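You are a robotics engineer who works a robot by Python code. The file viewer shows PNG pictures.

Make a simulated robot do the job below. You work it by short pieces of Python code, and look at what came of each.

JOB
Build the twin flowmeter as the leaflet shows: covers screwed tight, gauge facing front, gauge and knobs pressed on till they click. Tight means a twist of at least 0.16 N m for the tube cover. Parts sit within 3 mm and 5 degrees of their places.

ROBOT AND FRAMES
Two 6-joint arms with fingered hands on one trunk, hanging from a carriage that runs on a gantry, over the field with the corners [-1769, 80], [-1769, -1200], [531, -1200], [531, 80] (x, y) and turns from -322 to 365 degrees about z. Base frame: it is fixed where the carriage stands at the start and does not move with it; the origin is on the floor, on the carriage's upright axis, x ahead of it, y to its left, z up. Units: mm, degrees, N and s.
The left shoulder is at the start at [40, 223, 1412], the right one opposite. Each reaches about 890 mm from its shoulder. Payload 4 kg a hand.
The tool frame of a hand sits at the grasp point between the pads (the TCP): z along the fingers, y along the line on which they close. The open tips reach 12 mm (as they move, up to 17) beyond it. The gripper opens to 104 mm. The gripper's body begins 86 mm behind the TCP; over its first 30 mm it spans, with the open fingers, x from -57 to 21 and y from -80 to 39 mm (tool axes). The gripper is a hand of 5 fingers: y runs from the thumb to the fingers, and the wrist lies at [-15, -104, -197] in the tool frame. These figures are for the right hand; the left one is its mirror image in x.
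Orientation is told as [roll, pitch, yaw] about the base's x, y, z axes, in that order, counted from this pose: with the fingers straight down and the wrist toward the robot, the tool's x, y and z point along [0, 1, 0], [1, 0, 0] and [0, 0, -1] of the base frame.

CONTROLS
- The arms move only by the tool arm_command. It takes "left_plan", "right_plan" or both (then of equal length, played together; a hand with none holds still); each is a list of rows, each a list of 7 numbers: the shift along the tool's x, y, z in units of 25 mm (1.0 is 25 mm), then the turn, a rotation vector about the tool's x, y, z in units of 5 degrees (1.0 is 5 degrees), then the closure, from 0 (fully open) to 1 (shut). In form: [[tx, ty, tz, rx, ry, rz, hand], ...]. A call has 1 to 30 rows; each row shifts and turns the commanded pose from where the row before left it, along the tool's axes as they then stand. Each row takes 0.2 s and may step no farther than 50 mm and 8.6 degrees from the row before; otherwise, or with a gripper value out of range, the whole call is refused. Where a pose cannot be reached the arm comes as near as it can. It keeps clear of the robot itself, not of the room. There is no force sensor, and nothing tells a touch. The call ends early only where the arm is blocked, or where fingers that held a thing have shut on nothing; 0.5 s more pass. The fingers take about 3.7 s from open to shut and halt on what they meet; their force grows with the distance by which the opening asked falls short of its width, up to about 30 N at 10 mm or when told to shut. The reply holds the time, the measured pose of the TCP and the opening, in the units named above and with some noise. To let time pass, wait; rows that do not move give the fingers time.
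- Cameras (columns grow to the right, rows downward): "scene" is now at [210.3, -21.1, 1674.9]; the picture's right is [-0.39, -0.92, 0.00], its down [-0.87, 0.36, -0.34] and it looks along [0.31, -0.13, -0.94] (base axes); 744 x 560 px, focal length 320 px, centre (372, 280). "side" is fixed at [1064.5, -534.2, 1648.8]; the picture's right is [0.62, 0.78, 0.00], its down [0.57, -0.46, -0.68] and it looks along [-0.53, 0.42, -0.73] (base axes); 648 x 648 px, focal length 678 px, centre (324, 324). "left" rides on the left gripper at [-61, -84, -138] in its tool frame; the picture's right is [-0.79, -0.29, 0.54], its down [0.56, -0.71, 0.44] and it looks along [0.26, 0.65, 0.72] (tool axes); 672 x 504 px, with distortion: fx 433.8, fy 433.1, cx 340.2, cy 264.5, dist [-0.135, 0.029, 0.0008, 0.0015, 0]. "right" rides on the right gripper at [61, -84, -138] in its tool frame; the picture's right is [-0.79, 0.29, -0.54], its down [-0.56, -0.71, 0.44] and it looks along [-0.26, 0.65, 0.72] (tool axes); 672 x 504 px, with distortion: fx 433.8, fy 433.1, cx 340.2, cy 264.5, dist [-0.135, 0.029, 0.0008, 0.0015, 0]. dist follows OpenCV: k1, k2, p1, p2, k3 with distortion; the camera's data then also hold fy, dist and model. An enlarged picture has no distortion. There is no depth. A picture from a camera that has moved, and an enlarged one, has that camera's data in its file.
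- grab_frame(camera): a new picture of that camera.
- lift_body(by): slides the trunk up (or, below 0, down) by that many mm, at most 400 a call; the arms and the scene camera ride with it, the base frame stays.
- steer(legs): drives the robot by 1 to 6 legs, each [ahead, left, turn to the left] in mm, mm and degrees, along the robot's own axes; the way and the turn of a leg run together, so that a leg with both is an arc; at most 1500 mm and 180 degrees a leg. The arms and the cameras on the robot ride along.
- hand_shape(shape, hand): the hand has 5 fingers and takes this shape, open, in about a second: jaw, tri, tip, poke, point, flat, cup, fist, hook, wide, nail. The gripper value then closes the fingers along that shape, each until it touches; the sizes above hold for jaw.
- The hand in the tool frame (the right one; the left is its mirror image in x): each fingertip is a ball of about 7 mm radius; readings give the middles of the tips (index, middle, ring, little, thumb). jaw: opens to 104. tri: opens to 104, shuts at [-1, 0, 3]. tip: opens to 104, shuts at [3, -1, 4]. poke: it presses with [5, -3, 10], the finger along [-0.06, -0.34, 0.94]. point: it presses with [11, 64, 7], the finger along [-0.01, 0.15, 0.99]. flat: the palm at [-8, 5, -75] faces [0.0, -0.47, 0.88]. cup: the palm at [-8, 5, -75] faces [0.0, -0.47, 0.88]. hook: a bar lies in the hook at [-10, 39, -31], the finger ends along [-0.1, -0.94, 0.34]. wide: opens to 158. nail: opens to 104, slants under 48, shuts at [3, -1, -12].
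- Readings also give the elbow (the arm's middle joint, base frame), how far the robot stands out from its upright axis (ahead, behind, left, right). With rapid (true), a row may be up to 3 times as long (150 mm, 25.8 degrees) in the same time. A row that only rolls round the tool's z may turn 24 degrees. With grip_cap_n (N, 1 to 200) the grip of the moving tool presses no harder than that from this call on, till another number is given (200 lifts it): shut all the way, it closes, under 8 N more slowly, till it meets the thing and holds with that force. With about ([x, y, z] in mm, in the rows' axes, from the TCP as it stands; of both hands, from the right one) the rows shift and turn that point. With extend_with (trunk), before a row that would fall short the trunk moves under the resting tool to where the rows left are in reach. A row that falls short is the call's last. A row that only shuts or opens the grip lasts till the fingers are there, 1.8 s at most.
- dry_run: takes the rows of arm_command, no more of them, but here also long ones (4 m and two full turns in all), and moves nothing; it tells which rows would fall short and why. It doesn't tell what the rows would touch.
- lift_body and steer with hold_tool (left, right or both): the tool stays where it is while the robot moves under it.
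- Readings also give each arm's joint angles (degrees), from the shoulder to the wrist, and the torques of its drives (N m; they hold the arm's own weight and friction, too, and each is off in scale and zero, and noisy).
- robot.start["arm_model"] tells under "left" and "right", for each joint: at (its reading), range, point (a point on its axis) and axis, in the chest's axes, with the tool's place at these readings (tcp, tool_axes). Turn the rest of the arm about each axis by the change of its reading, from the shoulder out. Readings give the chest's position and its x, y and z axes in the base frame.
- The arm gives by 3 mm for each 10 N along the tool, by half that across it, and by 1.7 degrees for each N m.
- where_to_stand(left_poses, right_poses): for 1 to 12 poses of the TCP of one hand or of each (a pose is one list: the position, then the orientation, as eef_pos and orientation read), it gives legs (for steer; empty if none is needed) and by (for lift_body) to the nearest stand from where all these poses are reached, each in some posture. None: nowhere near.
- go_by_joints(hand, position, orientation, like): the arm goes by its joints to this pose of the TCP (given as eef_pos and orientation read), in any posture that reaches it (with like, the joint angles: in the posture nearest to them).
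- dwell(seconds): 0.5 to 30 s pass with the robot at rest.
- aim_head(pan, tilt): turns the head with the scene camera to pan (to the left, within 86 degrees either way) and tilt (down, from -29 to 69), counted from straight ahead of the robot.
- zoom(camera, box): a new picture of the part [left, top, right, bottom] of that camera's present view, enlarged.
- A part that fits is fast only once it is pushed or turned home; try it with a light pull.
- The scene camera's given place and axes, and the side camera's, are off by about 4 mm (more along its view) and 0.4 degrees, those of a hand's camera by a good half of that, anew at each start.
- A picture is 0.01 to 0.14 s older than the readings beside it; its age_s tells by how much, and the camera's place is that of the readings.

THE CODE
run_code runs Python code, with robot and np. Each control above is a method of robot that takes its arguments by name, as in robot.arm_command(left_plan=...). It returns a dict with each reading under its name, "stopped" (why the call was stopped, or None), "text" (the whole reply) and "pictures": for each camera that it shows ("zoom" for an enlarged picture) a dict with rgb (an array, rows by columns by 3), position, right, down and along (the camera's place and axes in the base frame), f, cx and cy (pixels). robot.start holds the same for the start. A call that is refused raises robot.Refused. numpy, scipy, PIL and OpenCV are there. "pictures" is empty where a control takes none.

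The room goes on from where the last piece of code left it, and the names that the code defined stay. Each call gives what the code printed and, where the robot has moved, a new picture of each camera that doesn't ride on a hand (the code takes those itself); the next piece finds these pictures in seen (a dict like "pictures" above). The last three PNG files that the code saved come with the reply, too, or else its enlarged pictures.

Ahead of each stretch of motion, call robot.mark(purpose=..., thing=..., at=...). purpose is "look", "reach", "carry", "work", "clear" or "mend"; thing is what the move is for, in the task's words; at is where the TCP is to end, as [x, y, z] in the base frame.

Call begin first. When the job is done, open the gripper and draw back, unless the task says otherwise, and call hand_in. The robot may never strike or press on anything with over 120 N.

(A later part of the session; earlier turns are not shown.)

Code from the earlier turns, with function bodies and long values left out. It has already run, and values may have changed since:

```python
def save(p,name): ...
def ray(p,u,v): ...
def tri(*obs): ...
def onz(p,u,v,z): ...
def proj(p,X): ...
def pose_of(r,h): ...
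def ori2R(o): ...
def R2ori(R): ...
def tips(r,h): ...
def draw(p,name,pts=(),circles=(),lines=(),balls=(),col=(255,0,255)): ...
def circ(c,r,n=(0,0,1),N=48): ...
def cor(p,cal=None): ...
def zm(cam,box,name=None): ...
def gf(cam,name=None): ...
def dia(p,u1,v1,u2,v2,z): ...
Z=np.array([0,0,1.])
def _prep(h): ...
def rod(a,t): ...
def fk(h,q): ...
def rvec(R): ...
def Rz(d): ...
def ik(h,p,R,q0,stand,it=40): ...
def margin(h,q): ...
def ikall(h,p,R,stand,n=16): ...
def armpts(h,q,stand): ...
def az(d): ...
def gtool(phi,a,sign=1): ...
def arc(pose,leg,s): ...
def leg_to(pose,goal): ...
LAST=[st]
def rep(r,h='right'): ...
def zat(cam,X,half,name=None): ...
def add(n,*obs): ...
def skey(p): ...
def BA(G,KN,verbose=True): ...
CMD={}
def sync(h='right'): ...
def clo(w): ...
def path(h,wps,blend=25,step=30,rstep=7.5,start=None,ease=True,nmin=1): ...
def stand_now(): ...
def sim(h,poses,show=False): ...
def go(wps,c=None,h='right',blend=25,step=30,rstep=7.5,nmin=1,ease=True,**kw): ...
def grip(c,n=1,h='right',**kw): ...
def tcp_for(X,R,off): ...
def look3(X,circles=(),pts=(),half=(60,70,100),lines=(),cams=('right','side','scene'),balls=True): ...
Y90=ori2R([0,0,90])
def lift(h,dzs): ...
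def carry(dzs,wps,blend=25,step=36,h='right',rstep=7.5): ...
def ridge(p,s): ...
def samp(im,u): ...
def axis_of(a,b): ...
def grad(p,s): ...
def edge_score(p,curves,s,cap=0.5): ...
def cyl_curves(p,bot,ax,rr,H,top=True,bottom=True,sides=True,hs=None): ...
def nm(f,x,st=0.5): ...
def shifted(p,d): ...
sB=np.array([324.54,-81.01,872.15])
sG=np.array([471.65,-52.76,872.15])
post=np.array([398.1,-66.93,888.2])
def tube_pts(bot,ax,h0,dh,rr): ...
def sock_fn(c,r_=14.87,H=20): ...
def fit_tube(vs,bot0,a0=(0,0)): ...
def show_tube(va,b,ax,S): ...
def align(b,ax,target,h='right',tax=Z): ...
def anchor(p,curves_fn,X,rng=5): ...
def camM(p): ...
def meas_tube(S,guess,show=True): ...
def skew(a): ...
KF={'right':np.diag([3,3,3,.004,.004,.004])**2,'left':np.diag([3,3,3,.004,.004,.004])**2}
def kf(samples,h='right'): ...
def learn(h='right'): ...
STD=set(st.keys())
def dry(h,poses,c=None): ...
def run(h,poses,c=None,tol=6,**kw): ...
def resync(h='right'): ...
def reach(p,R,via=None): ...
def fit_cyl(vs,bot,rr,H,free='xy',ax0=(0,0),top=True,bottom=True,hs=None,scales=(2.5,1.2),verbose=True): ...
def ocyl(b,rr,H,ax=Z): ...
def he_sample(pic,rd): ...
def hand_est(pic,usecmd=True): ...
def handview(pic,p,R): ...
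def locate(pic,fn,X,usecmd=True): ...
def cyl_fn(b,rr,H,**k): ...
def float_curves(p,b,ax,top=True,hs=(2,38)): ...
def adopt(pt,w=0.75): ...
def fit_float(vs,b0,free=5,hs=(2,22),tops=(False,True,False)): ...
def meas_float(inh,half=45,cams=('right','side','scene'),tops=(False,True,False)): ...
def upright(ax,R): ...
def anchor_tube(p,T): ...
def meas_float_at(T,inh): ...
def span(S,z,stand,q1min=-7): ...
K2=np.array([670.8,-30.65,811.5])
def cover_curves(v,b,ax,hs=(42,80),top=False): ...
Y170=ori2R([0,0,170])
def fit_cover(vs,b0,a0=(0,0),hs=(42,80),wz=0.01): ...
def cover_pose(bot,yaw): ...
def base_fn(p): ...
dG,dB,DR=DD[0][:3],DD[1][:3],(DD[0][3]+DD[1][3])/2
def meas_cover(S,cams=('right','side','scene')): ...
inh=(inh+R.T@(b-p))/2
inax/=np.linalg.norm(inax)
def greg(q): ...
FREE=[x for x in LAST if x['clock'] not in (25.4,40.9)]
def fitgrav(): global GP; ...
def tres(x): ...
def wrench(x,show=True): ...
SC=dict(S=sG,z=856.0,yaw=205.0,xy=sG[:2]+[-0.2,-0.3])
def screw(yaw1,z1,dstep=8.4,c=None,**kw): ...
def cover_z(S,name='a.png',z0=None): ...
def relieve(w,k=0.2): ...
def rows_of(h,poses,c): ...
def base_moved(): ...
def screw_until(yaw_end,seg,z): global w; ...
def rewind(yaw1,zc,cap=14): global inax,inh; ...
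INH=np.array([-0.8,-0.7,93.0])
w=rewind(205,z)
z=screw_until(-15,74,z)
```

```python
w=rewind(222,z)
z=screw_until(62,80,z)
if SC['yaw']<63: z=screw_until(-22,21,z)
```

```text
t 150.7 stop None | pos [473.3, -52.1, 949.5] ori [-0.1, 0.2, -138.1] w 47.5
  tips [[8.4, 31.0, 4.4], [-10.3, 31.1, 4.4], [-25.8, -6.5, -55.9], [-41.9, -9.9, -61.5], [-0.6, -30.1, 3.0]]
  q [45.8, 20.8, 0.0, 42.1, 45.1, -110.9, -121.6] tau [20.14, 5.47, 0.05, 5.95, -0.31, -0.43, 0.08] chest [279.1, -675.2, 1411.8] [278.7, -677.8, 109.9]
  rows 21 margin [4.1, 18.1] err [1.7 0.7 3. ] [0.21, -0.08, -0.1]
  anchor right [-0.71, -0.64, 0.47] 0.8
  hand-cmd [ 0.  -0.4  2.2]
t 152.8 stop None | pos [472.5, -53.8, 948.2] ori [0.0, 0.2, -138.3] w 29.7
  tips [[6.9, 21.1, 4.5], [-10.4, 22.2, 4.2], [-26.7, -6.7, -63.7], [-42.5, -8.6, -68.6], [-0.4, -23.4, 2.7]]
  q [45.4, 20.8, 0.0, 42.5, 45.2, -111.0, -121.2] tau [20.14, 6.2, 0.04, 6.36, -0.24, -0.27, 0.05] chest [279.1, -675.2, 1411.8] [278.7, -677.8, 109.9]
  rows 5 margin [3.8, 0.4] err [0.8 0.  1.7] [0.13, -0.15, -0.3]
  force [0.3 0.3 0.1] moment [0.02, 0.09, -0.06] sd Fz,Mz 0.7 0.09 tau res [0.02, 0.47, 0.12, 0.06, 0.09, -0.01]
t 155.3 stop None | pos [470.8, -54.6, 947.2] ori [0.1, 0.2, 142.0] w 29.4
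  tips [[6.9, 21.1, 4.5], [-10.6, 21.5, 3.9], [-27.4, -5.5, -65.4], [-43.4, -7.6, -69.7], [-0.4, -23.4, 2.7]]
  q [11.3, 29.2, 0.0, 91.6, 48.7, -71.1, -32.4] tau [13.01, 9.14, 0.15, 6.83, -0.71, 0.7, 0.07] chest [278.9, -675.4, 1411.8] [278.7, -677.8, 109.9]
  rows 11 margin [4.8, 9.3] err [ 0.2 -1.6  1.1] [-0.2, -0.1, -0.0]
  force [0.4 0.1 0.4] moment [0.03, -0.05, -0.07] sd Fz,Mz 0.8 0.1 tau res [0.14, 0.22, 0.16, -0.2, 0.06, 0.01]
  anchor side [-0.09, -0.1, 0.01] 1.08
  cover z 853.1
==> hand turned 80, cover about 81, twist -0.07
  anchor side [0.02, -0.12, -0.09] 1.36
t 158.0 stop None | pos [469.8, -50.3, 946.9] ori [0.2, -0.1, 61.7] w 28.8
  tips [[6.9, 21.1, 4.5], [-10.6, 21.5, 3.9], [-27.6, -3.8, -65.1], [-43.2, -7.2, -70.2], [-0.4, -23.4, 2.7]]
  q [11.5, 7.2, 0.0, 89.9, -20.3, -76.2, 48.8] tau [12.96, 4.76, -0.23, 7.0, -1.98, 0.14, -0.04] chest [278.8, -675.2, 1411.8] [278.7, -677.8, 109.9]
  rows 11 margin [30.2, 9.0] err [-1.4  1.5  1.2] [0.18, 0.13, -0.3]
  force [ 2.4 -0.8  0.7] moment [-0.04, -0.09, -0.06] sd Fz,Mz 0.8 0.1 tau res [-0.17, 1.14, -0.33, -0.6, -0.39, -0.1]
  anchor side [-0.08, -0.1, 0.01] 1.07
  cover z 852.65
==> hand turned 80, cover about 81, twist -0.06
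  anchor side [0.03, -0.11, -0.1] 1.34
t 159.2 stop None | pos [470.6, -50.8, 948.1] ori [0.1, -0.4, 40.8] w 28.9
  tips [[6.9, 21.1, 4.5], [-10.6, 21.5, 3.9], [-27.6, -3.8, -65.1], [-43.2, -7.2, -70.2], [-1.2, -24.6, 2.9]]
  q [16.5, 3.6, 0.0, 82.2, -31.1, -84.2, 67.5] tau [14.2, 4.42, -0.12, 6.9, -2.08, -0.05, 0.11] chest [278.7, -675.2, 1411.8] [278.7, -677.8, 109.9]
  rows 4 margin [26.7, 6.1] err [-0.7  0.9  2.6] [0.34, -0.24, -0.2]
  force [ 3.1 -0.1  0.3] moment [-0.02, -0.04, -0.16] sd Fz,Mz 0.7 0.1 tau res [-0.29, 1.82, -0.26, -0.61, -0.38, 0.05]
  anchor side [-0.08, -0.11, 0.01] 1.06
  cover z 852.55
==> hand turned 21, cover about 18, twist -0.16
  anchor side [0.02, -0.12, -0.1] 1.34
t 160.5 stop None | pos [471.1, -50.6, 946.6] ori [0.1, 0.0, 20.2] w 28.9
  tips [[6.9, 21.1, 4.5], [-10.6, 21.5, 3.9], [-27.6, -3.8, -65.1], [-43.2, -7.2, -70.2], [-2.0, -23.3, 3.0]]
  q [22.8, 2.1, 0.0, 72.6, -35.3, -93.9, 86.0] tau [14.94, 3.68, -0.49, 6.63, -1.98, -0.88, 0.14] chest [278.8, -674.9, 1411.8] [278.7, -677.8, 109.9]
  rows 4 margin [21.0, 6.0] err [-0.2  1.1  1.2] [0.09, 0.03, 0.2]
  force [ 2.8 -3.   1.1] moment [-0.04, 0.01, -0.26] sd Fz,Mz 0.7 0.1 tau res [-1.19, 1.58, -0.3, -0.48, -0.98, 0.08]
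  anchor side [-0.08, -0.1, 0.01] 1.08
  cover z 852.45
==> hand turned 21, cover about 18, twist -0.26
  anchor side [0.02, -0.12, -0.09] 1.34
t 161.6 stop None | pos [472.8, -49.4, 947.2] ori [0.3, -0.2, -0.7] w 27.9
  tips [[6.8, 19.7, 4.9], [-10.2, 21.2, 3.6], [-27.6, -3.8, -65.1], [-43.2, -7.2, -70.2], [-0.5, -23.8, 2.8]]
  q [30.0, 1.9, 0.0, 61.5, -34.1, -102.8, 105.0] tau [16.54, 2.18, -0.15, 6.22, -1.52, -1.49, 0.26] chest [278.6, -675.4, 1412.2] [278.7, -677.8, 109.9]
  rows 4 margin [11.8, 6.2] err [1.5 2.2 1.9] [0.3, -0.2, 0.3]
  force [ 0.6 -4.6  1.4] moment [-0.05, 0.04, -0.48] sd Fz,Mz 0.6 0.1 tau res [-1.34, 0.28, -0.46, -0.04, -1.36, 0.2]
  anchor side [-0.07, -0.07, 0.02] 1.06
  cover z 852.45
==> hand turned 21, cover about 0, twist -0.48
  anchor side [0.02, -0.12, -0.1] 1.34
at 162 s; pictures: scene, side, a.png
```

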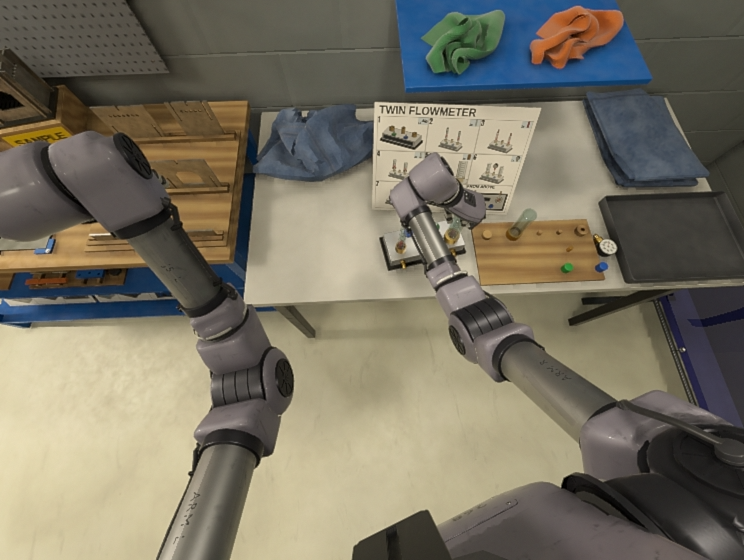

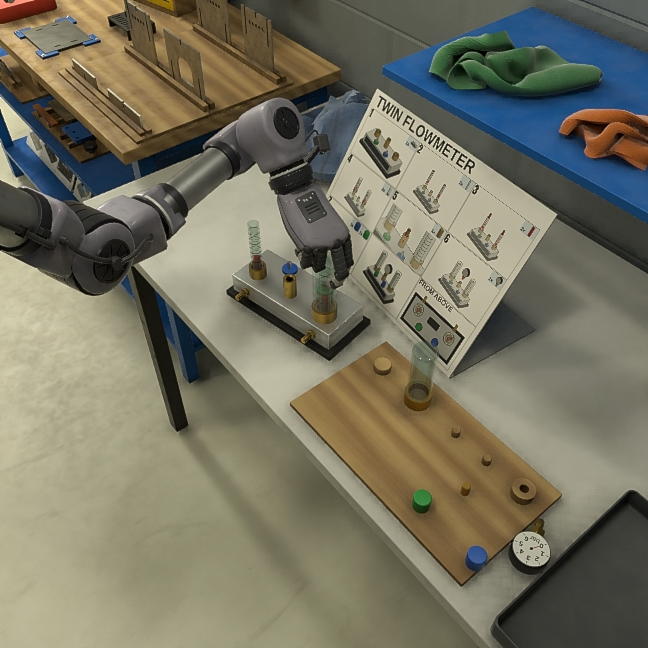

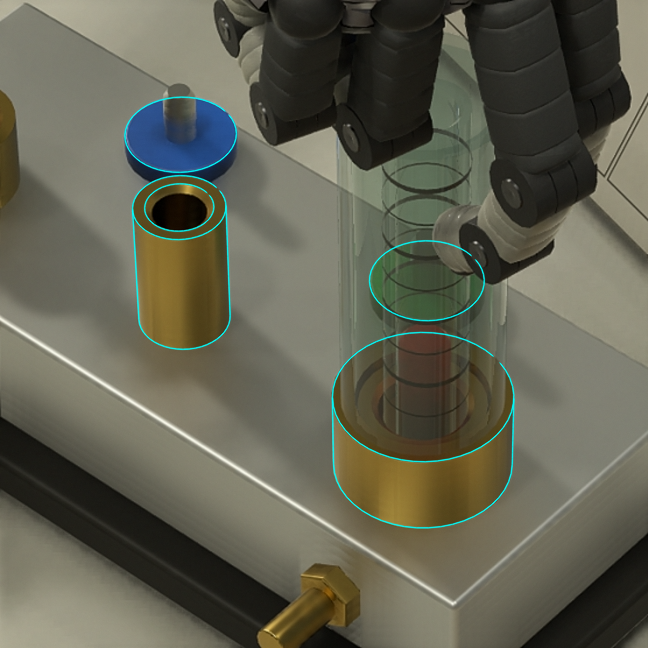

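```python
robot.mark(purpose='clear',thing='tube cover',at=[472,-52,995])
r=run('right',lift('right',[0,0,0,0,8,26,48]),clo(53));learn();FREE.append(r);fitgrav()
print('twist at the end, with the refitted zero:');wrench(LAST[-2]);wrench(LAST[-1])
OFC=[-0.7,-1.2,0];g=tcp_for(K2+95*Z,Y90,OFC)
robot.mark(purpose='reach',thing='second tube cover',at=[float(v) for v in g])
r=go([(g+85*Z,Y90),(g+42*Z,None)],blend=[30],step=30,rstep=8.3,c=clo(53));learn();FREE.append(r)
pic=zat('right',K2+70*Z,75);pt,Rt,va=locate(pic,lambda p:cover_curves(p,K2,Z,(42,110),True),K2+60*Z)
print('hand',pt,'cmd',CMD['right'][0]);he_sample(pic,LAST[-1])
if np.linalg.norm(pt-CMD['right'][0])<3.5:
    adopt(pt,0.6);r=go([(g,Y90)],step=13)
    pic=zat('right',K2+70*Z,75);pt,Rt,va=locate(pic,lambda p:cover_curves(p,K2,Z),K2+40*Z);print('cover in tool',Rt.T@(K2+92*Z-pt))
draw(va,'a.png',lines=cover_curves(va,K2,Z,(42,110),True))
zat('side',sG+30*Z,80,'b.png')
```

```text
t 164.5 stop None | pos [471.5, -50.7, 995.4] ori [-0.1, -0.1, -1.1] w 53.2
  tips [[9.0, 34.1, 4.1], [-10.1, 34.3, 4.7], [-26.6, -7.2, -55.7], [-41.3, -9.2, -62.6], [-1.2, -35.0, 2.6]]
  q [31.2, 2.2, 0.0, 68.4, -35.1, -109.8, 100.4] tau [18.36, 2.28, -0.23, 6.46, -1.46, -0.02, 0.13] chest [278.7, -676.9, 1410.7] [278.7, -677.8, 109.9]
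  rows 7 margin [5.3, 3.0] err [0.2 0.9 2.1] [-0.1, -0.1, -0.1]
twist at the end, with the refitted zero:
  force [ 0.6 -4.6  1.4] moment [-0.06, 0.04, -0.48] sd Fz,Mz 0.6 0.1 tau res [-1.37, 0.25, -0.47, -0.02, -1.37, 0.2]
  force [ 0.3  0.6 -0.4] moment [-0.03, 0.01, -0.09] sd Fz,Mz 0.6 0.1 tau res [0.19, 0.32, -0.18, -0.0, 0.05, 0.07]
t 167.7 stop None | pos [670.9, -27.5, 949.7] ori [-0.2, 0.1, 89.9] w 53.2
  tips [[9.0, 34.1, 4.1], [-10.1, 34.3, 4.7], [-26.6, -7.2, -55.7], [-41.3, -9.2, -62.6], [-1.2, -35.0, 2.6]]
  q [-0.1, 45.7, 0.0, 86.0, 32.7, -52.2, 21.8] tau [8.73, 13.49, -0.21, 5.68, -1.25, 0.7, 0.11] chest [278.7, -676.7, 1410.7] [278.7, -677.8, 109.9]
  rows 14 margin [7.1, 9.0] err [0.8 1.9 1.2] [-0.1, -0.2, -0.1]
  anchor right [-0.41, 0.96, 0.25] 0.51
hand [670.6 -27.5 949.9] cmd [670.2 -29.2 948.7]
t 169.1 stop None | pos [669.8, -29.9, 907.6] ori [-0.3, 0.1, 89.9] w 53.2
  tips [[9.0, 34.1, 4.1], [-10.1, 34.3, 4.7], [-26.6, -7.2, -55.7], [-41.3, -9.2, -62.6], [-1.2, -35.0, 2.6]]
  q [2.0, 40.6, 0.0, 78.8, 30.5, -47.7, 17.1] tau [9.92, 13.35, -0.35, 5.64, -1.03, 0.8, -0.03] chest [278.7, -676.7, 1410.7] [278.7, -677.8, 109.9]
  rows 5 margin [59.1, 2.0] err [-0.3 -0.4  1.1] [-0.1, -0.3, -0.1]
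  anchor right [0.05, 0.44, 0.21] 0.71
cover in tool [-0.6 -1.2  3.9]
at 169 s; pictures: scene, side, a.png, b.png
```

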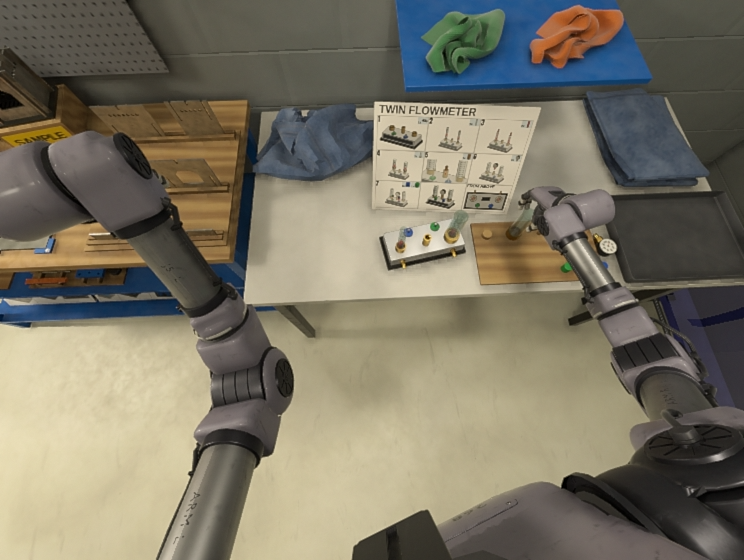

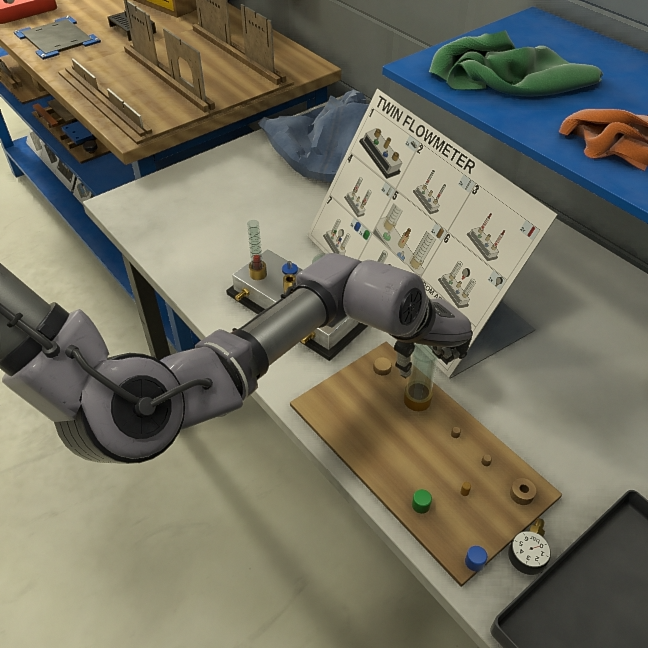

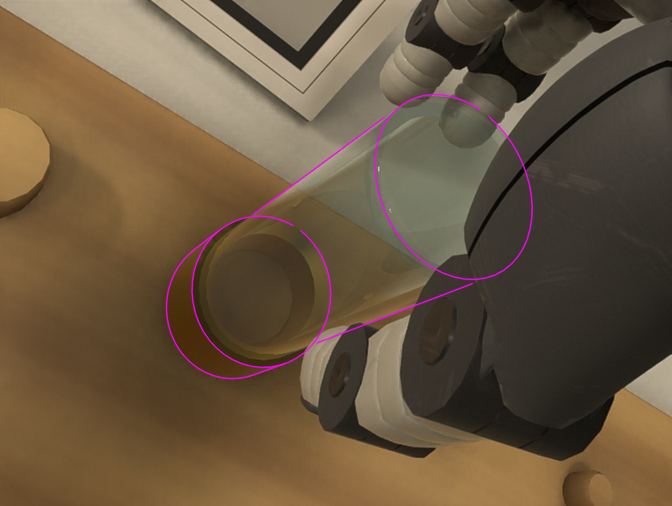

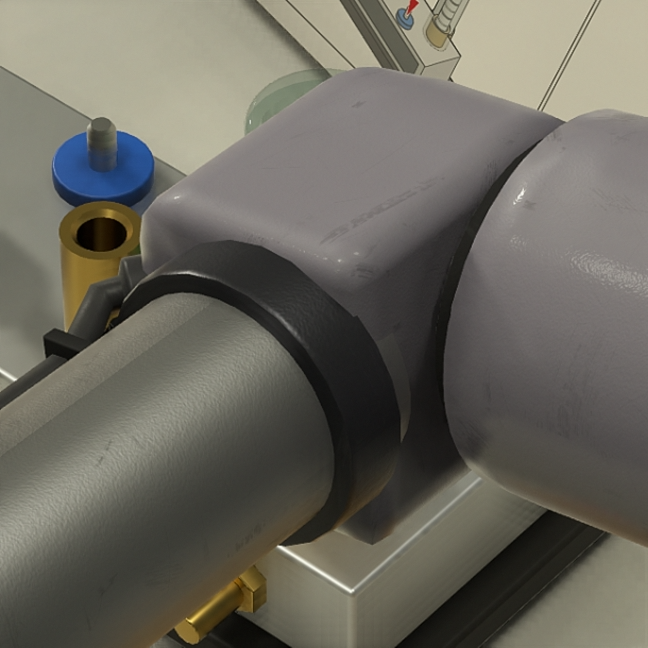

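```python
r=grip(1.0,4,grip_cap_n=14)
robot.mark(purpose='carry',thing='second tube cover',at=[float(sB[0]),float(sB[1]),952])
ps=carry([5,18],[((655,-35,1040),ori2R([0,0,115])),((560,-45,1092),ori2R([0,0,145])),((471,-53,1092),Y170)],[45,40],step=33)
r=run('right',ps);learn()
def steer_to(x,y,hd):
    r0=LAST[-1];pose=r0['robot x, y, heading'];r=rep(robot.steer(legs=[leg_to(pose,(x,y,hd))]));pn=r['robot x, y, heading']
    print('  extra',{k:r[k] for k in r if k not in STD})
    D=Rz(pn[2]-pose[2])
    for h in CMD:
        CMD[h][0]=np.r_[pn[:2],0]+D@(CMD[h][0]-np.r_[pose[:2],0]);CMD[h][1]=D@CMD[h][1];KF[h]=KF[h]+np.diag([2,2,1,.001,.001,.003])**2;learn(h)
    if r['stopped']: raise Exception('steer stopped')
    return r
x,y,hd=LAST[-1]['robot x, y, heading']
r=steer_to(x-147,y-28,hd);print(CMD['right'][0])
inh=np.array([-0.9,-1.2,95.5])
V=[zat(c,np.r_[sB[:2],z_],hf) for c,z_,hf in (('right',1000,100),('side',985,135),('scene',1000,145))]
p,R=hand_est(V[0]);v0=handview(V[0],p,R);he_sample(V[0],LAST[-1])
vs=[anchor(v,sock_fn(sB),sB,3.5) for v in (v0,cor(V[1]),cor(V[2]))];p=p+vs[0]['position']-v0['position']
b,ax=fit_cover(vs,p+R@inh);print('offset',b-sB,'in hand',R.T@(b-p),np.round(R.T@ax,4).tolist())
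for v,n in zip(vs,'abc'): draw(v,n+'.png',lines=cover_curves(v,b,ax,top=True),circles=[(sB,14.87)],col=(0,255,255))
```

```text
t 171.1 stop None | pos [669.9, -30.2, 907.2] ori [-0.3, 0.1, 89.9] w 29.4
  tips [[6.5, 20.5, 4.0], [-10.4, 21.4, 3.6], [-26.8, -6.3, -63.4], [-41.6, -9.1, -68.4], [0.5, -24.2, 2.6]]
  q [2.0, 40.6, 0.0, 78.7, 30.5, -47.7, 17.1] tau [10.31, 13.76, -0.2, 5.68, -1.11, 0.78, 0.06] chest [278.7, -676.7, 1410.7] [278.7, -677.8, 109.9]
  rows 4 margin [63.6, 0.2] err [-0.2 -0.8  0.7] [-0.1, -0.3, -0.1]
t 174.6 stop None | pos [471.0, -53.5, 1091.8] ori [0.0, 0.0, 169.8] w 29.3
  tips [[6.5, 20.5, 4.0], [-10.4, 21.4, 3.6], [-26.8, -5.3, -65.0], [-42.8, -8.2, -70.9], [0.5, -24.2, 2.6]]
  q [25.1, 39.0, 0.0, 96.1, 70.9, -95.8, -46.0] tau [15.54, 10.17, 0.0, 6.12, -0.22, 0.66, 0.07] chest [278.7, -676.8, 1410.7] [278.7, -677.8, 109.9]
  rows 15 margin [18.9, 8.8] err [ 0.  -0.5 -0.2] [0.0, 0.0, -0.2]
t 176.2 stop None | pos [325.8, -81.5, 1092.3] ori [0.0, 0.0, 169.6] w 29.3
  tips [[6.5, 20.5, 4.0], [-10.4, 21.4, 3.6], [-26.9, -3.5, -66.5], [-42.4, -7.0, -71.3], [0.8, -24.8, 2.9]]
  q [25.0, 39.1, 0.0, 96.3, 71.0, -95.7, -45.8] tau [15.47, 9.84, -0.27, 5.4, -0.2, 0.55, 0.08] chest [134.2, -703.9, 1412.7] [135.2, -705.5, 110.0]
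  extra {}
[ 325.9  -81.3 1092.2]
  anchor right [-0.55, 0.52, 0.22] 1.17
  anchor side [-0.05, -0.17, -0.05] 1.24
  anchor scene [0.59, 0.06, 0.21] 1.25
cover bottom [327.76, -81.37, 997.23] tilt [0.26, 0.72] 0.95
offset [  3.2  -0.4 125.1] in hand [ 0.3 -1.9 95.2] [-0.0137, -0.0015, -0.9999]
at 176 s; pictures: scene, side, a.png, b.png, c.png
```

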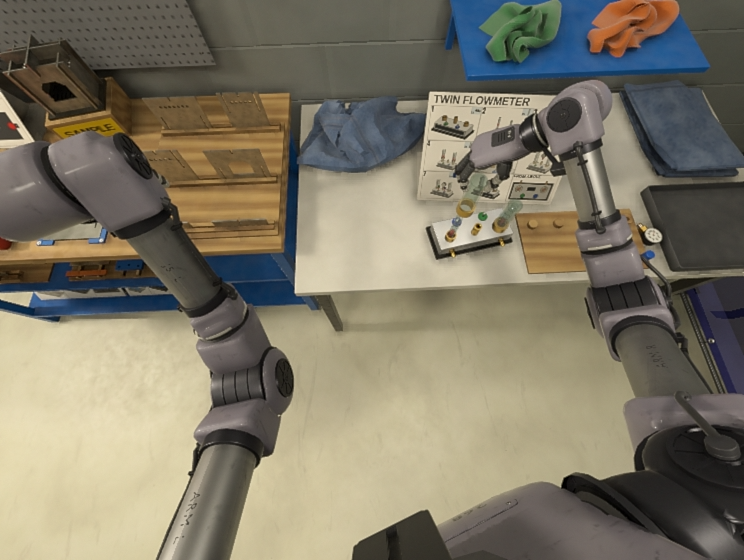

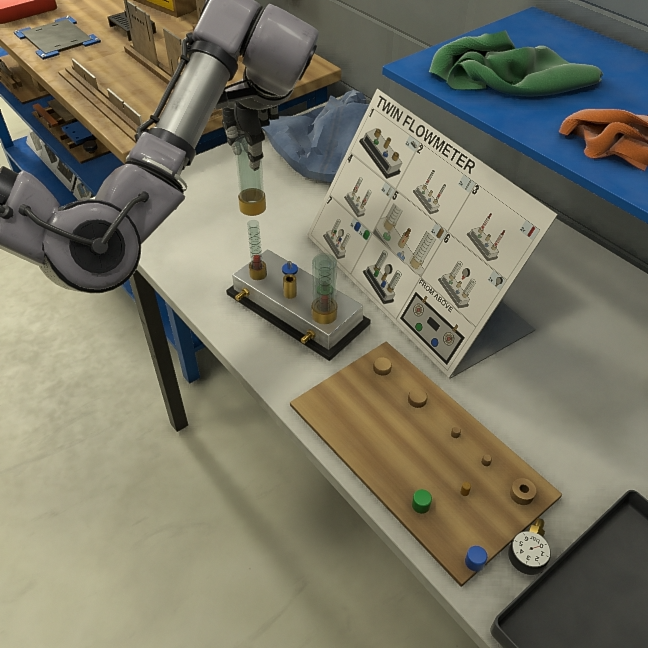

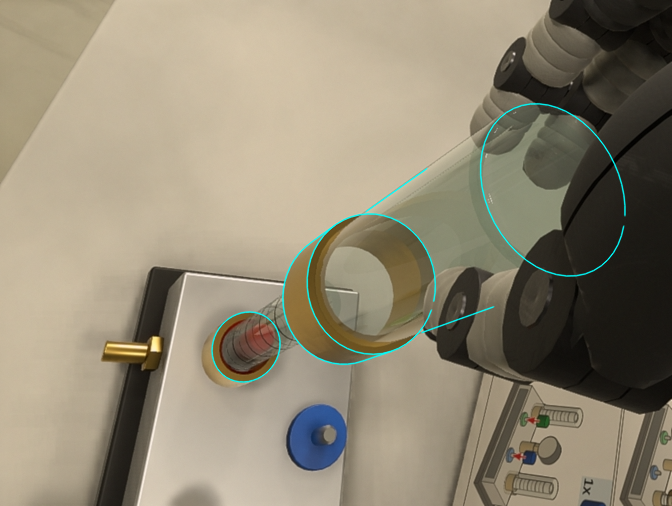

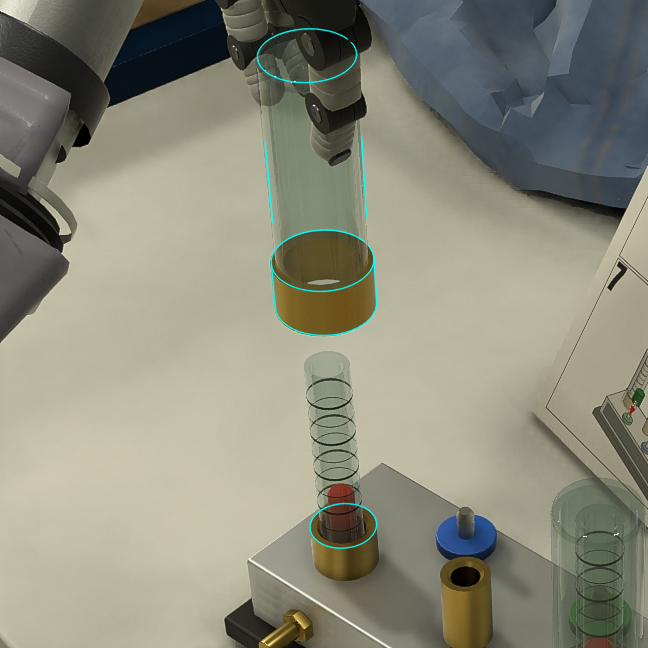

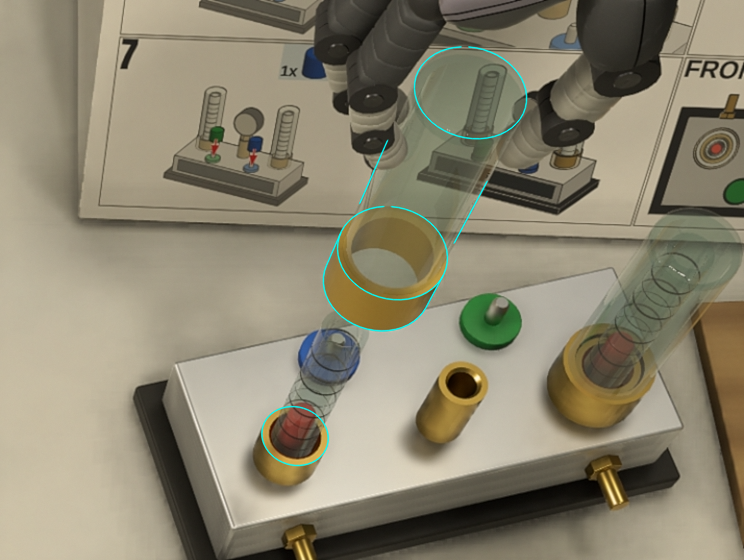

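```python
inh=R.T@(b-p);inax=R.T@ax;adopt(p,0.7)
zs=[992,982,971,959,945,930,915,901,890,882,877];ys=[170,170,170,172,178,185,192,199,204,207,208]
r=run('right',[cover_pose([*sB[:2],z_],y_) for z_,y_ in zip(zs,ys)]);learn();FREE.append(r);fitgrav()
b,ax,p,R=meas_cover(sB,('side','scene'))
```

```text
t 178.9 stop None | pos [323.6, -83.4, 972.5] ori [-0.7, 0.2, -152.4] w 29.2
  tips [[6.5, 20.5, 4.0], [-10.4, 21.4, 3.6], [-26.9, -3.5, -66.5], [-42.4, -7.0, -71.3], [0.8, -26.0, 2.9]]
  q [36.1, 25.0, 0.0, 62.6, 57.4, -109.5, -99.5] tau [19.35, 6.74, -0.22, 6.62, -0.18, 0.01, -0.07] chest [133.8, -704.1, 1412.7] [129.9, -701.6, 109.8]
  rows 11 margin [5.5, 9.1] err [ 0.4 -0.5  0.3] [-0.02, -0.14, -0.4]
  anchor side [-0.06, -0.11, -0.01] 1.04
  anchor scene [0.64, 0.06, 0.29] 1.32
cover bottom [324.18, -81.14, 877.82] tilt [0.12, -0.33] 0.98
offset [-0.4 -0.1  5.7] in hand [-0.5 -1.1 94.5] [-0.0073, -0.0029, -1.0] hand-cmd [ 0.3 -0.3 -0.1]
at 179 s; pictures: scene, side, a.png, b.png
```

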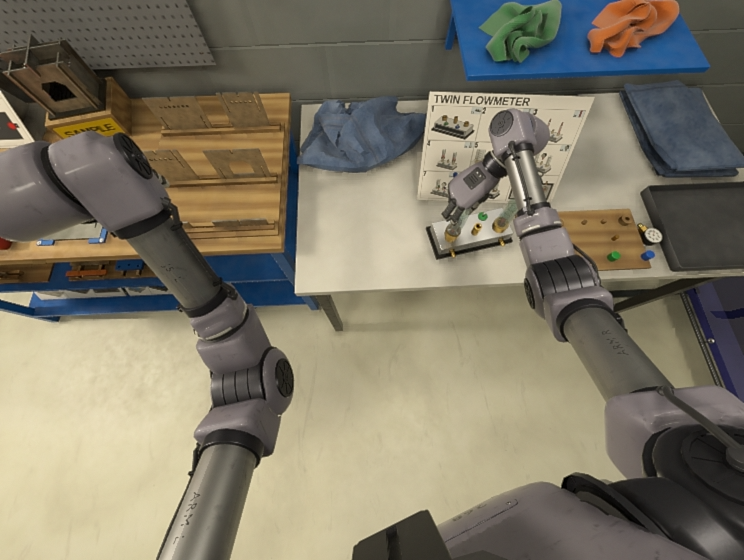

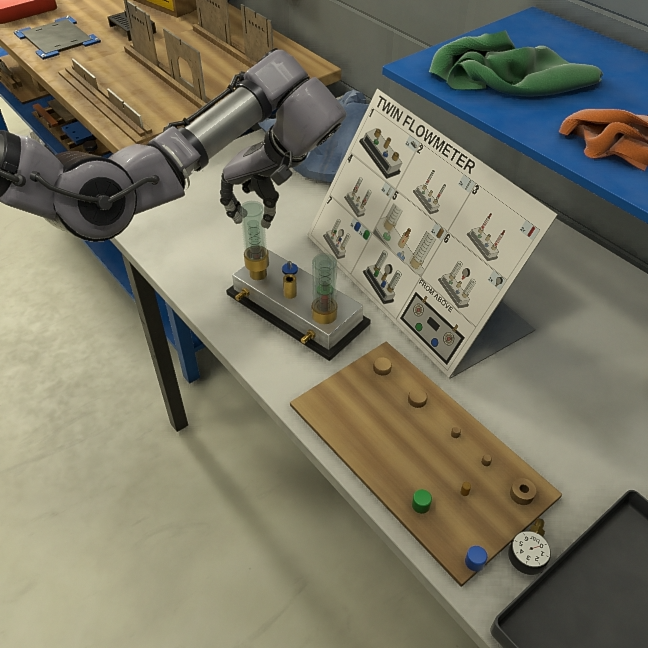

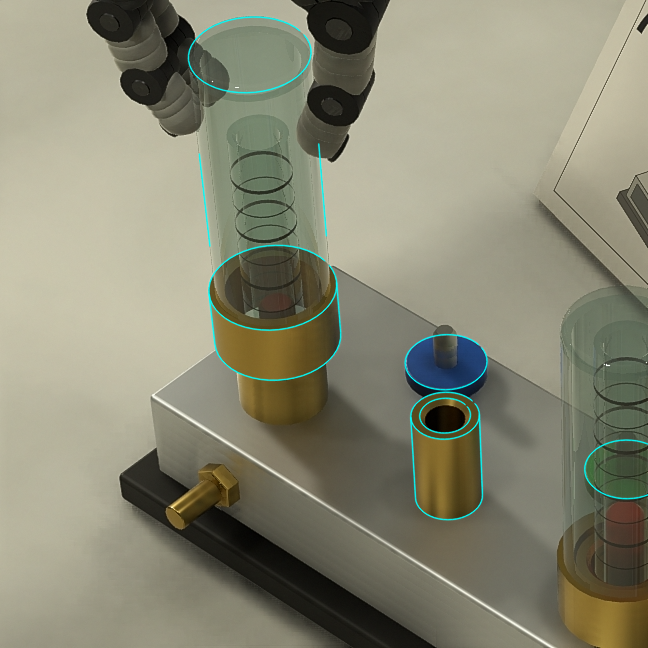

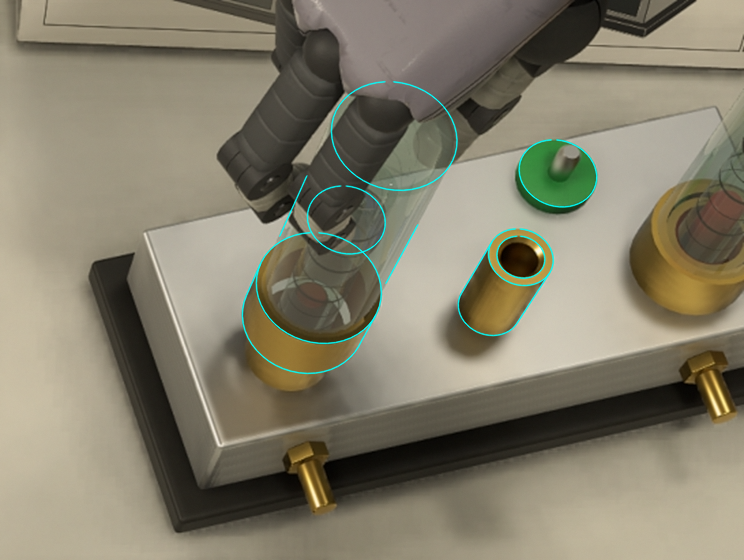

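```python
inh=(inh+R.T@(b-p))/2;inax=(inax+R.T@ax)/2;inax/=np.linalg.norm(inax)
CMD['right'][0]=b-CMD['right'][1]@inh
r=run('right',[cover_pose([*sB[:2],z_],208) for z_ in (876,873.5,871,868,864,860.5,858,856.5)]);w=wrench(r)
b,ax,p,R=meas_cover(sB,('side','scene'))
if b[2]<859.3 and w[2]>-12:
    robot.mark(purpose='work',thing='second tube cover',at=[float(sB[0]),float(sB[1]),946])
    SC=dict(S=sB,z=856.5,yaw=208.0,xy=sB[:2].copy());z0=cover_z(sB,'b.png')
    w=screw(-18,855.7);z=cover_z(sB);base_moved()
```

```text
t 180.8 stop None | pos [324.3, -83.0, 953.3] ori [-0.9, 0.2, -152.3] w 29.2
  tips [[6.5, 20.5, 4.0], [-10.4, 21.4, 3.6], [-26.9, -3.5, -66.5], [-42.4, -7.0, -71.3], [0.8, -26.0, 2.9]]
  q [36.8, 24.1, 0.0, 58.1, 55.5, -107.1, -102.9] tau [17.1, 7.01, -0.33, 6.4, -0.26, 0.29, 0.04] chest [133.8, -704.0, 1412.8] [129.9, -701.7, 109.8]
  rows 8 margin [5.6, 1.4] err [ 0.8 -0.2  1.9] [0.3, 0.07, -0.3]
  force [-0.   0.9 -2.7] moment [0.07, 0.03, -0.1] sd Fz,Mz 0.7 0.09 tau res [-1.48, -0.01, 0.01, -0.11, 0.41, -0.02]
  anchor side [-0.06, -0.1, -0.01] 1.06
  anchor scene [0.67, -0.08, 0.23] 1.29
cover bottom [324.51, -81.0, 858.66] tilt [0.24, -0.18] 0.99
offset [ -0.    0.  -13.5] in hand [-0.2 -1.1 94. ] [-0.009, -0.0053, -0.9999] hand-cmd [ 0.4 -0.2  1.3]
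  anchor side [-0.15, -0.12, 0.06] 0.94
  cover z 858.55
t 186.9 stop None | pos [325.1, -81.2, 951.6] ori [-0.2, 0.4, -18.2] w 27.8
  tips [[7.5, 19.0, 3.9], [-9.9, 20.5, 3.4], [-26.9, -3.5, -66.5], [-42.4, -7.0, -71.3], [-0.9, -25.6, 3.5]]
  q [35.9, 2.8, 0.0, 53.5, -28.5, -110.4, 120.7] tau [17.37, 3.55, -0.24, 5.53, -1.35, -0.81, 0.04] chest [132.0, -703.4, 1412.1] [129.9, -701.7, 109.8]
  rows 28 margin [5.0, 9.4] err [-1.4 -0.7  1. ] [0.47, 0.14, -0.2]
  force [ 2.7 -1.8 -1.7] moment [-0.07, 0.1, -0.07] sd Fz,Mz 0.6 0.1 tau res [-1.9, 1.54, -0.98, 0.08, -0.5, -0.02]
  anchor side [-0.16, -0.13, 0.06] 0.91
  cover z 857.3
  anchor side [0.01, -0.13, -0.1] 1.33
at 187 s; pictures: scene, side, b.png, a.png
```

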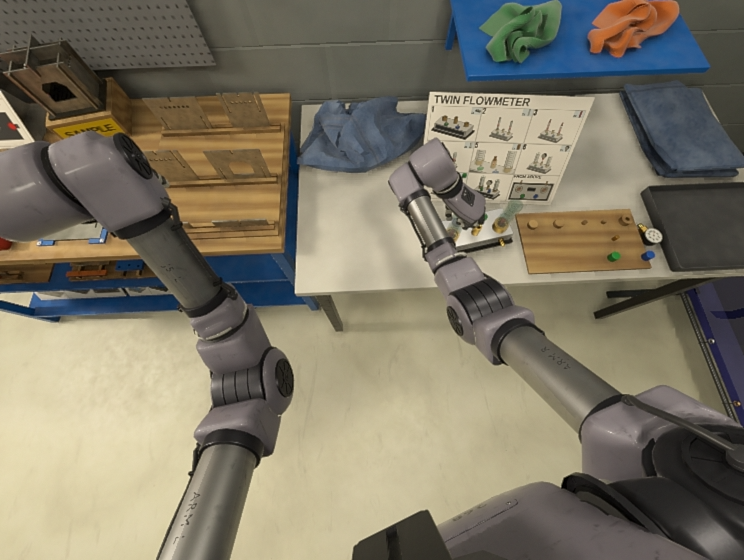

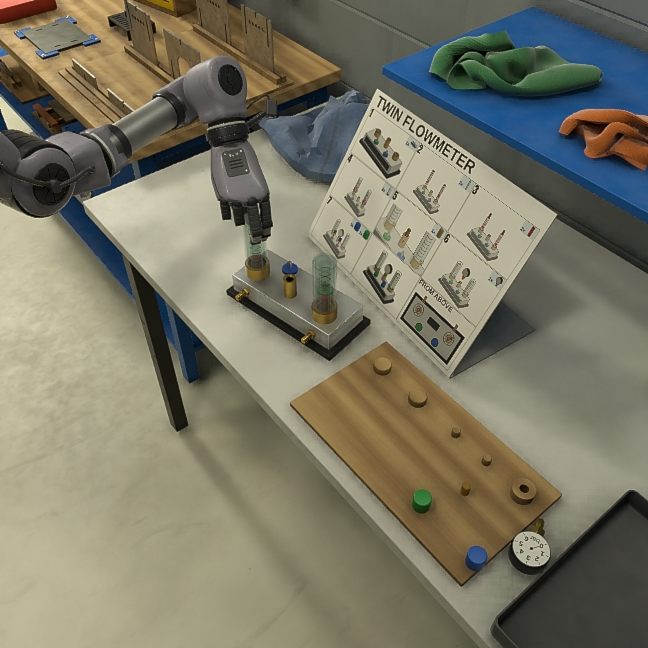

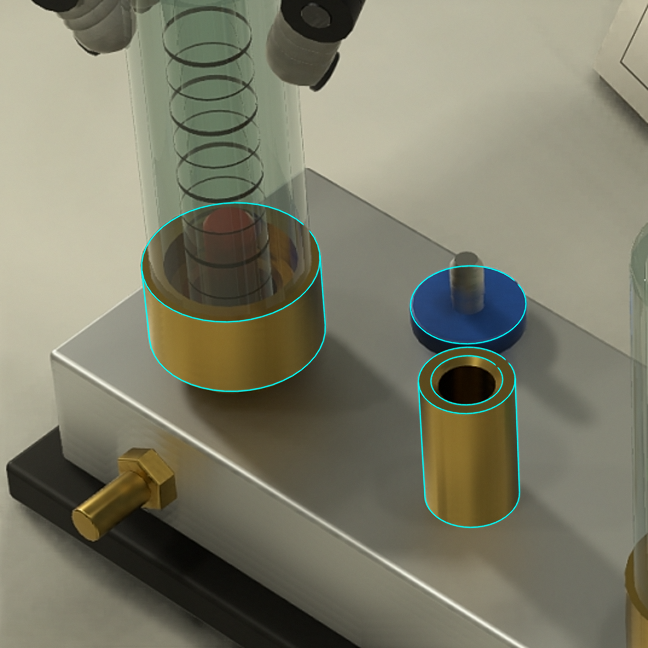

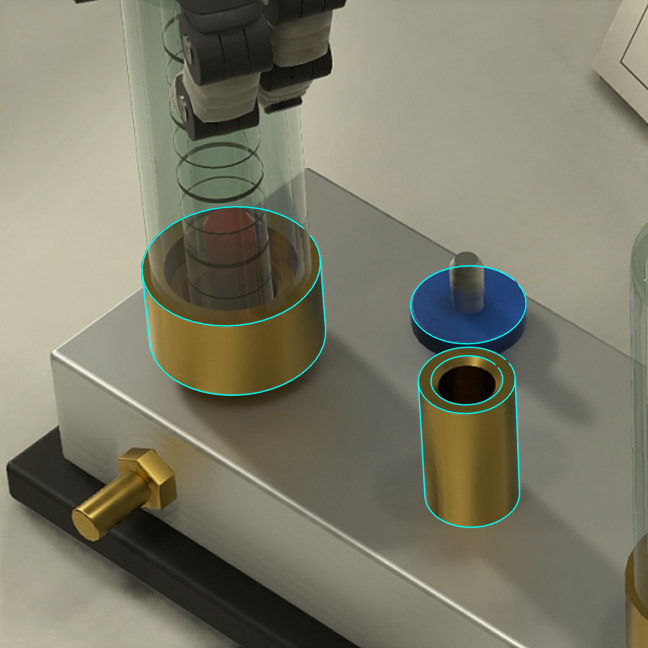

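```python
for k in range(3):
    w=rewind(207,z);relieve(w,0.12)
    w=screw(-17,z-1.3);zn=cover_z(sB);print('==> sank',round(z-zn,2));ok=z-zn>1.05;z=zn
    if not ok or base_moved()>0.6: break
```

```text
t 191.6 stop None | pos [325.3, -81.6, 951.3] ori [-0.3, 0.0, -152.8] w 46.6
  tips [[8.1, 30.7, 4.3], [-9.9, 30.7, 3.6], [-26.3, -7.1, -56.3], [-42.3, -10.2, -62.1], [0.1, -30.1, 2.8]]
  q [37.6, 24.0, 0.0, 56.0, 55.1, -106.8, -103.3] tau [19.11, 7.07, -0.1, 6.08, -0.12, -0.05, 0.01] chest [132.3, -703.8, 1412.1] [129.9, -701.7, 109.8]
  rows 21 margin [4.8, 17.0] err [ 0.8 -0.6  1. ] [0.27, 0.14, 0.2]
  anchor right [-1.33, -0.59, 0.75] 0.85
  hand-cmd [-0.6 -0.6  0.4]
t 193.7 stop None | pos [326.0, -83.2, 951.0] ori [-0.3, 0.1, -153.1] w 29.1
  tips [[6.7, 21.9, 4.6], [-10.3, 21.9, 4.2], [-26.8, -6.7, -63.8], [-42.0, -8.3, -69.3], [0.0, -23.6, 3.7]]
  q [37.2, 24.1, 0.0, 56.7, 55.2, -106.8, -102.8] tau [18.12, 6.92, -0.03, 6.15, 0.07, -0.41, 0.15] chest [132.3, -703.5, 1412.1] [129.9, -701.6, 109.8]
  rows 5 margin [8.2, 0.2] err [ 1.7 -1.2  0.7] [0.31, 0.05, -0.1]
  force [-0.2 -1.6  0.4] moment [0.0, 0.07, -0.06] sd Fz,Mz 0.7 0.09 tau res [-0.56, -0.1, -0.23, 0.21, -0.29, 0.09]
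t 199.7 stop None | pos [326.2, -80.8, 950.5] ori [0.5, 0.2, -17.3] w 29.1
  tips [[7.1, 21.4, 4.0], [-10.1, 21.1, 3.4], [-27.0, -4.2, -65.7], [-43.0, -7.5, -71.6], [0.2, -24.2, 3.4]]
  q [35.2, 2.4, 0.0, 54.0, -29.5, -109.6, 120.5] tau [18.94, 4.5, 0.07, 6.5, -2.3, -1.29, 0.01] chest [131.7, -703.5, 1412.1] [129.9, -701.6, 109.8]
  rows 28 margin [5.6, 9.4] err [ 0.7 -0.5  1.5] [0.54, 0.04, -0.3]
  force [ 3.7 -3.1  3.5] moment [-0.05, 0.03, 0.03] sd Fz,Mz 0.6 0.1 tau res [-0.2, 2.59, -0.01, -0.87, -0.99, -0.04]
  anchor side [-0.16, -0.14, 0.05] 0.91
  cover z 856.1
==> sank 1.2
  anchor side [0.01, -0.14, -0.09] 1.33
t 205.5 stop None | pos [324.1, -80.9, 949.8] ori [-0.1, -0.1, -153.2] w 47.6
  tips [[8.1, 31.0, 4.2], [-9.6, 32.2, 4.1], [-26.1, -6.8, -55.9], [-42.0, -9.8, -62.5], [-0.5, -31.2, 3.7]]
  q [37.9, 23.9, 0.0, 55.5, 54.8, -106.7, -103.3] tau [18.33, 7.0, -0.13, 6.07, -0.16, -0.18, 0.05] chest [132.4, -703.9, 1412.1] [130.0, -701.7, 109.8]
  rows 20 margin [5.5, 18.3] err [-0.4  0.1  0.7] [0.04, 0.13, -0.2]
  anchor right [-0.91, -0.8, 0.48] 0.85
  hand-cmd [ 0.  -0.8  0.5]
t 207.6 stop None | pos [323.9, -81.3, 949.6] ori [0.3, 0.0, -153.1] w 29.5
  tips [[7.3, 21.8, 4.1], [-10.5, 21.8, 4.4], [-26.7, -5.3, -63.8], [-42.1, -7.4, -69.9], [0.2, -22.4, 2.9]]
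  q [37.8, 23.9, 0.0, 55.5, 54.8, -106.7, -103.1] tau [18.04, 8.35, -0.03, 6.16, -0.7, -0.14, 0.07] chest [132.0, -703.8, 1412.1] [129.9, -701.6, 109.8]
  rows 5 margin [8.4, 0.1] err [-0.4  0.7  0.5] [-0.27, -0.14, -0.1]
  force [ 2.1  0.4 -0.8] moment [0.02, -0.01, -0.04] sd Fz,Mz 0.7 0.09 tau res [-0.72, 1.4, -0.21, -0.55, -0.0, 0.01]
t 213.6 stop None | pos [325.7, -80.8, 948.2] ori [-0.1, 0.3, -17.5] w 29.0
  tips [[7.3, 21.1, 4.2], [-10.3, 21.1, 3.7], [-27.6, -5.3, -64.9], [-42.5, -8.0, -69.6], [0.1, -23.4, 3.2]]
  q [35.6, 2.5, 0.0, 53.2, -29.0, -109.6, 120.4] tau [20.19, 3.9, -0.31, 6.32, -2.15, -1.14, 0.06] chest [131.9, -703.6, 1412.1] [130.0, -701.6, 109.8]
  rows 28 margin [5.8, 9.4] err [ 0.5 -0.3  0.4] [-0.01, 0.32, -0.5]
  force [ 2.4 -2.   3.6] moment [-0.12, 0.03, -0.07] sd Fz,Mz 0.6 0.1 tau res [1.0, 1.96, -0.17, -0.71, -0.84, 0.0]
  anchor side [-0.16, -0.14, 0.05] 0.92
  cover z 854.85
==> sank 1.25
  anchor side [0.01, -0.13, -0.09] 1.33
t 219.3 stop None | pos [326.3, -79.9, 950.7] ori [-0.2, -0.2, -153.3] w 46.6
  tips [[7.6, 31.3, 3.7], [-10.9, 30.5, 4.7], [-25.7, -7.0, -56.4], [-41.7, -10.5, -62.1], [-0.4, -29.5, 3.3]]
  q [37.6, 24.2, 0.0, 55.9, 55.4, -106.5, -103.0] tau [19.03, 6.74, -0.37, 6.41, -0.15, -0.22, 0.08] chest [132.3, -703.7, 1412.1] [129.9, -701.7, 109.8]
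  rows 20 margin [5.7, 18.3] err [1.8 1.1 2.9] [0.09, 0.27, -0.3]
  anchor right [-1.33, -0.45, 0.77] 0.82
  hand-cmd [-0.1 -0.3  2. ]
t 221.4 stop None | pos [324.1, -82.0, 948.6] ori [-0.2, -0.1, -153.7] w 30.8
  tips [[7.9, 22.6, 4.0], [-10.0, 21.3, 4.1], [-27.0, -6.1, -63.9], [-41.5, -8.6, -68.9], [-0.5, -23.8, 3.1]]
  q [37.5, 24.0, 0.0, 55.8, 55.1, -106.3, -102.8] tau [16.86, 6.98, -0.1, 5.74, -0.37, -0.22, 0.07] chest [132.2, -703.5, 1412.1] [129.9, -701.6, 109.8]
  rows 5 margin [8.4, 0.7] err [-0.2  0.   0.8] [0.13, 0.18, -0.7]
  force [ 0.6 -0.8 -2.5] moment [0.02, -0.01, -0.01] sd Fz,Mz 0.7 0.09 tau res [-1.86, -0.0, -0.62, -0.23, -0.08, 0.01]
t 227.4 stop None | pos [324.5, -82.3, 947.3] ori [0.1, -0.3, -17.4] w 28.9
  tips [[6.7, 21.4, 3.3], [-10.5, 19.7, 4.3], [-27.2, -3.9, -65.0], [-43.5, -7.1, -70.0], [-0.1, -23.5, 3.0]]
  q [35.5, 2.3, 0.0, 53.1, -29.5, -109.5, 120.7] tau [18.81, 3.57, 0.05, 6.29, -1.75, -0.27, 0.11] chest [132.0, -703.8, 1412.0] [129.9, -701.6, 109.8]
  rows 28 margin [5.9, 9.4] err [-0.9 -1.9  0.8] [0.01, -0.32, -0.4]
  force [ 2.5  0.6 -0.6] moment [-0.01, 0.02, 0.01] sd Fz,Mz 0.6 0.1 tau res [-0.39, 1.69, -0.2, -0.31, 0.04, 0.05]
  anchor side [-0.16, -0.13, 0.06] 0.92
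  cover z 853.6
==> sank 1.25
  anchor side [0.0, -0.14, -0.09] 1.33
at 227 s; pictures: scene, side, a.png
```

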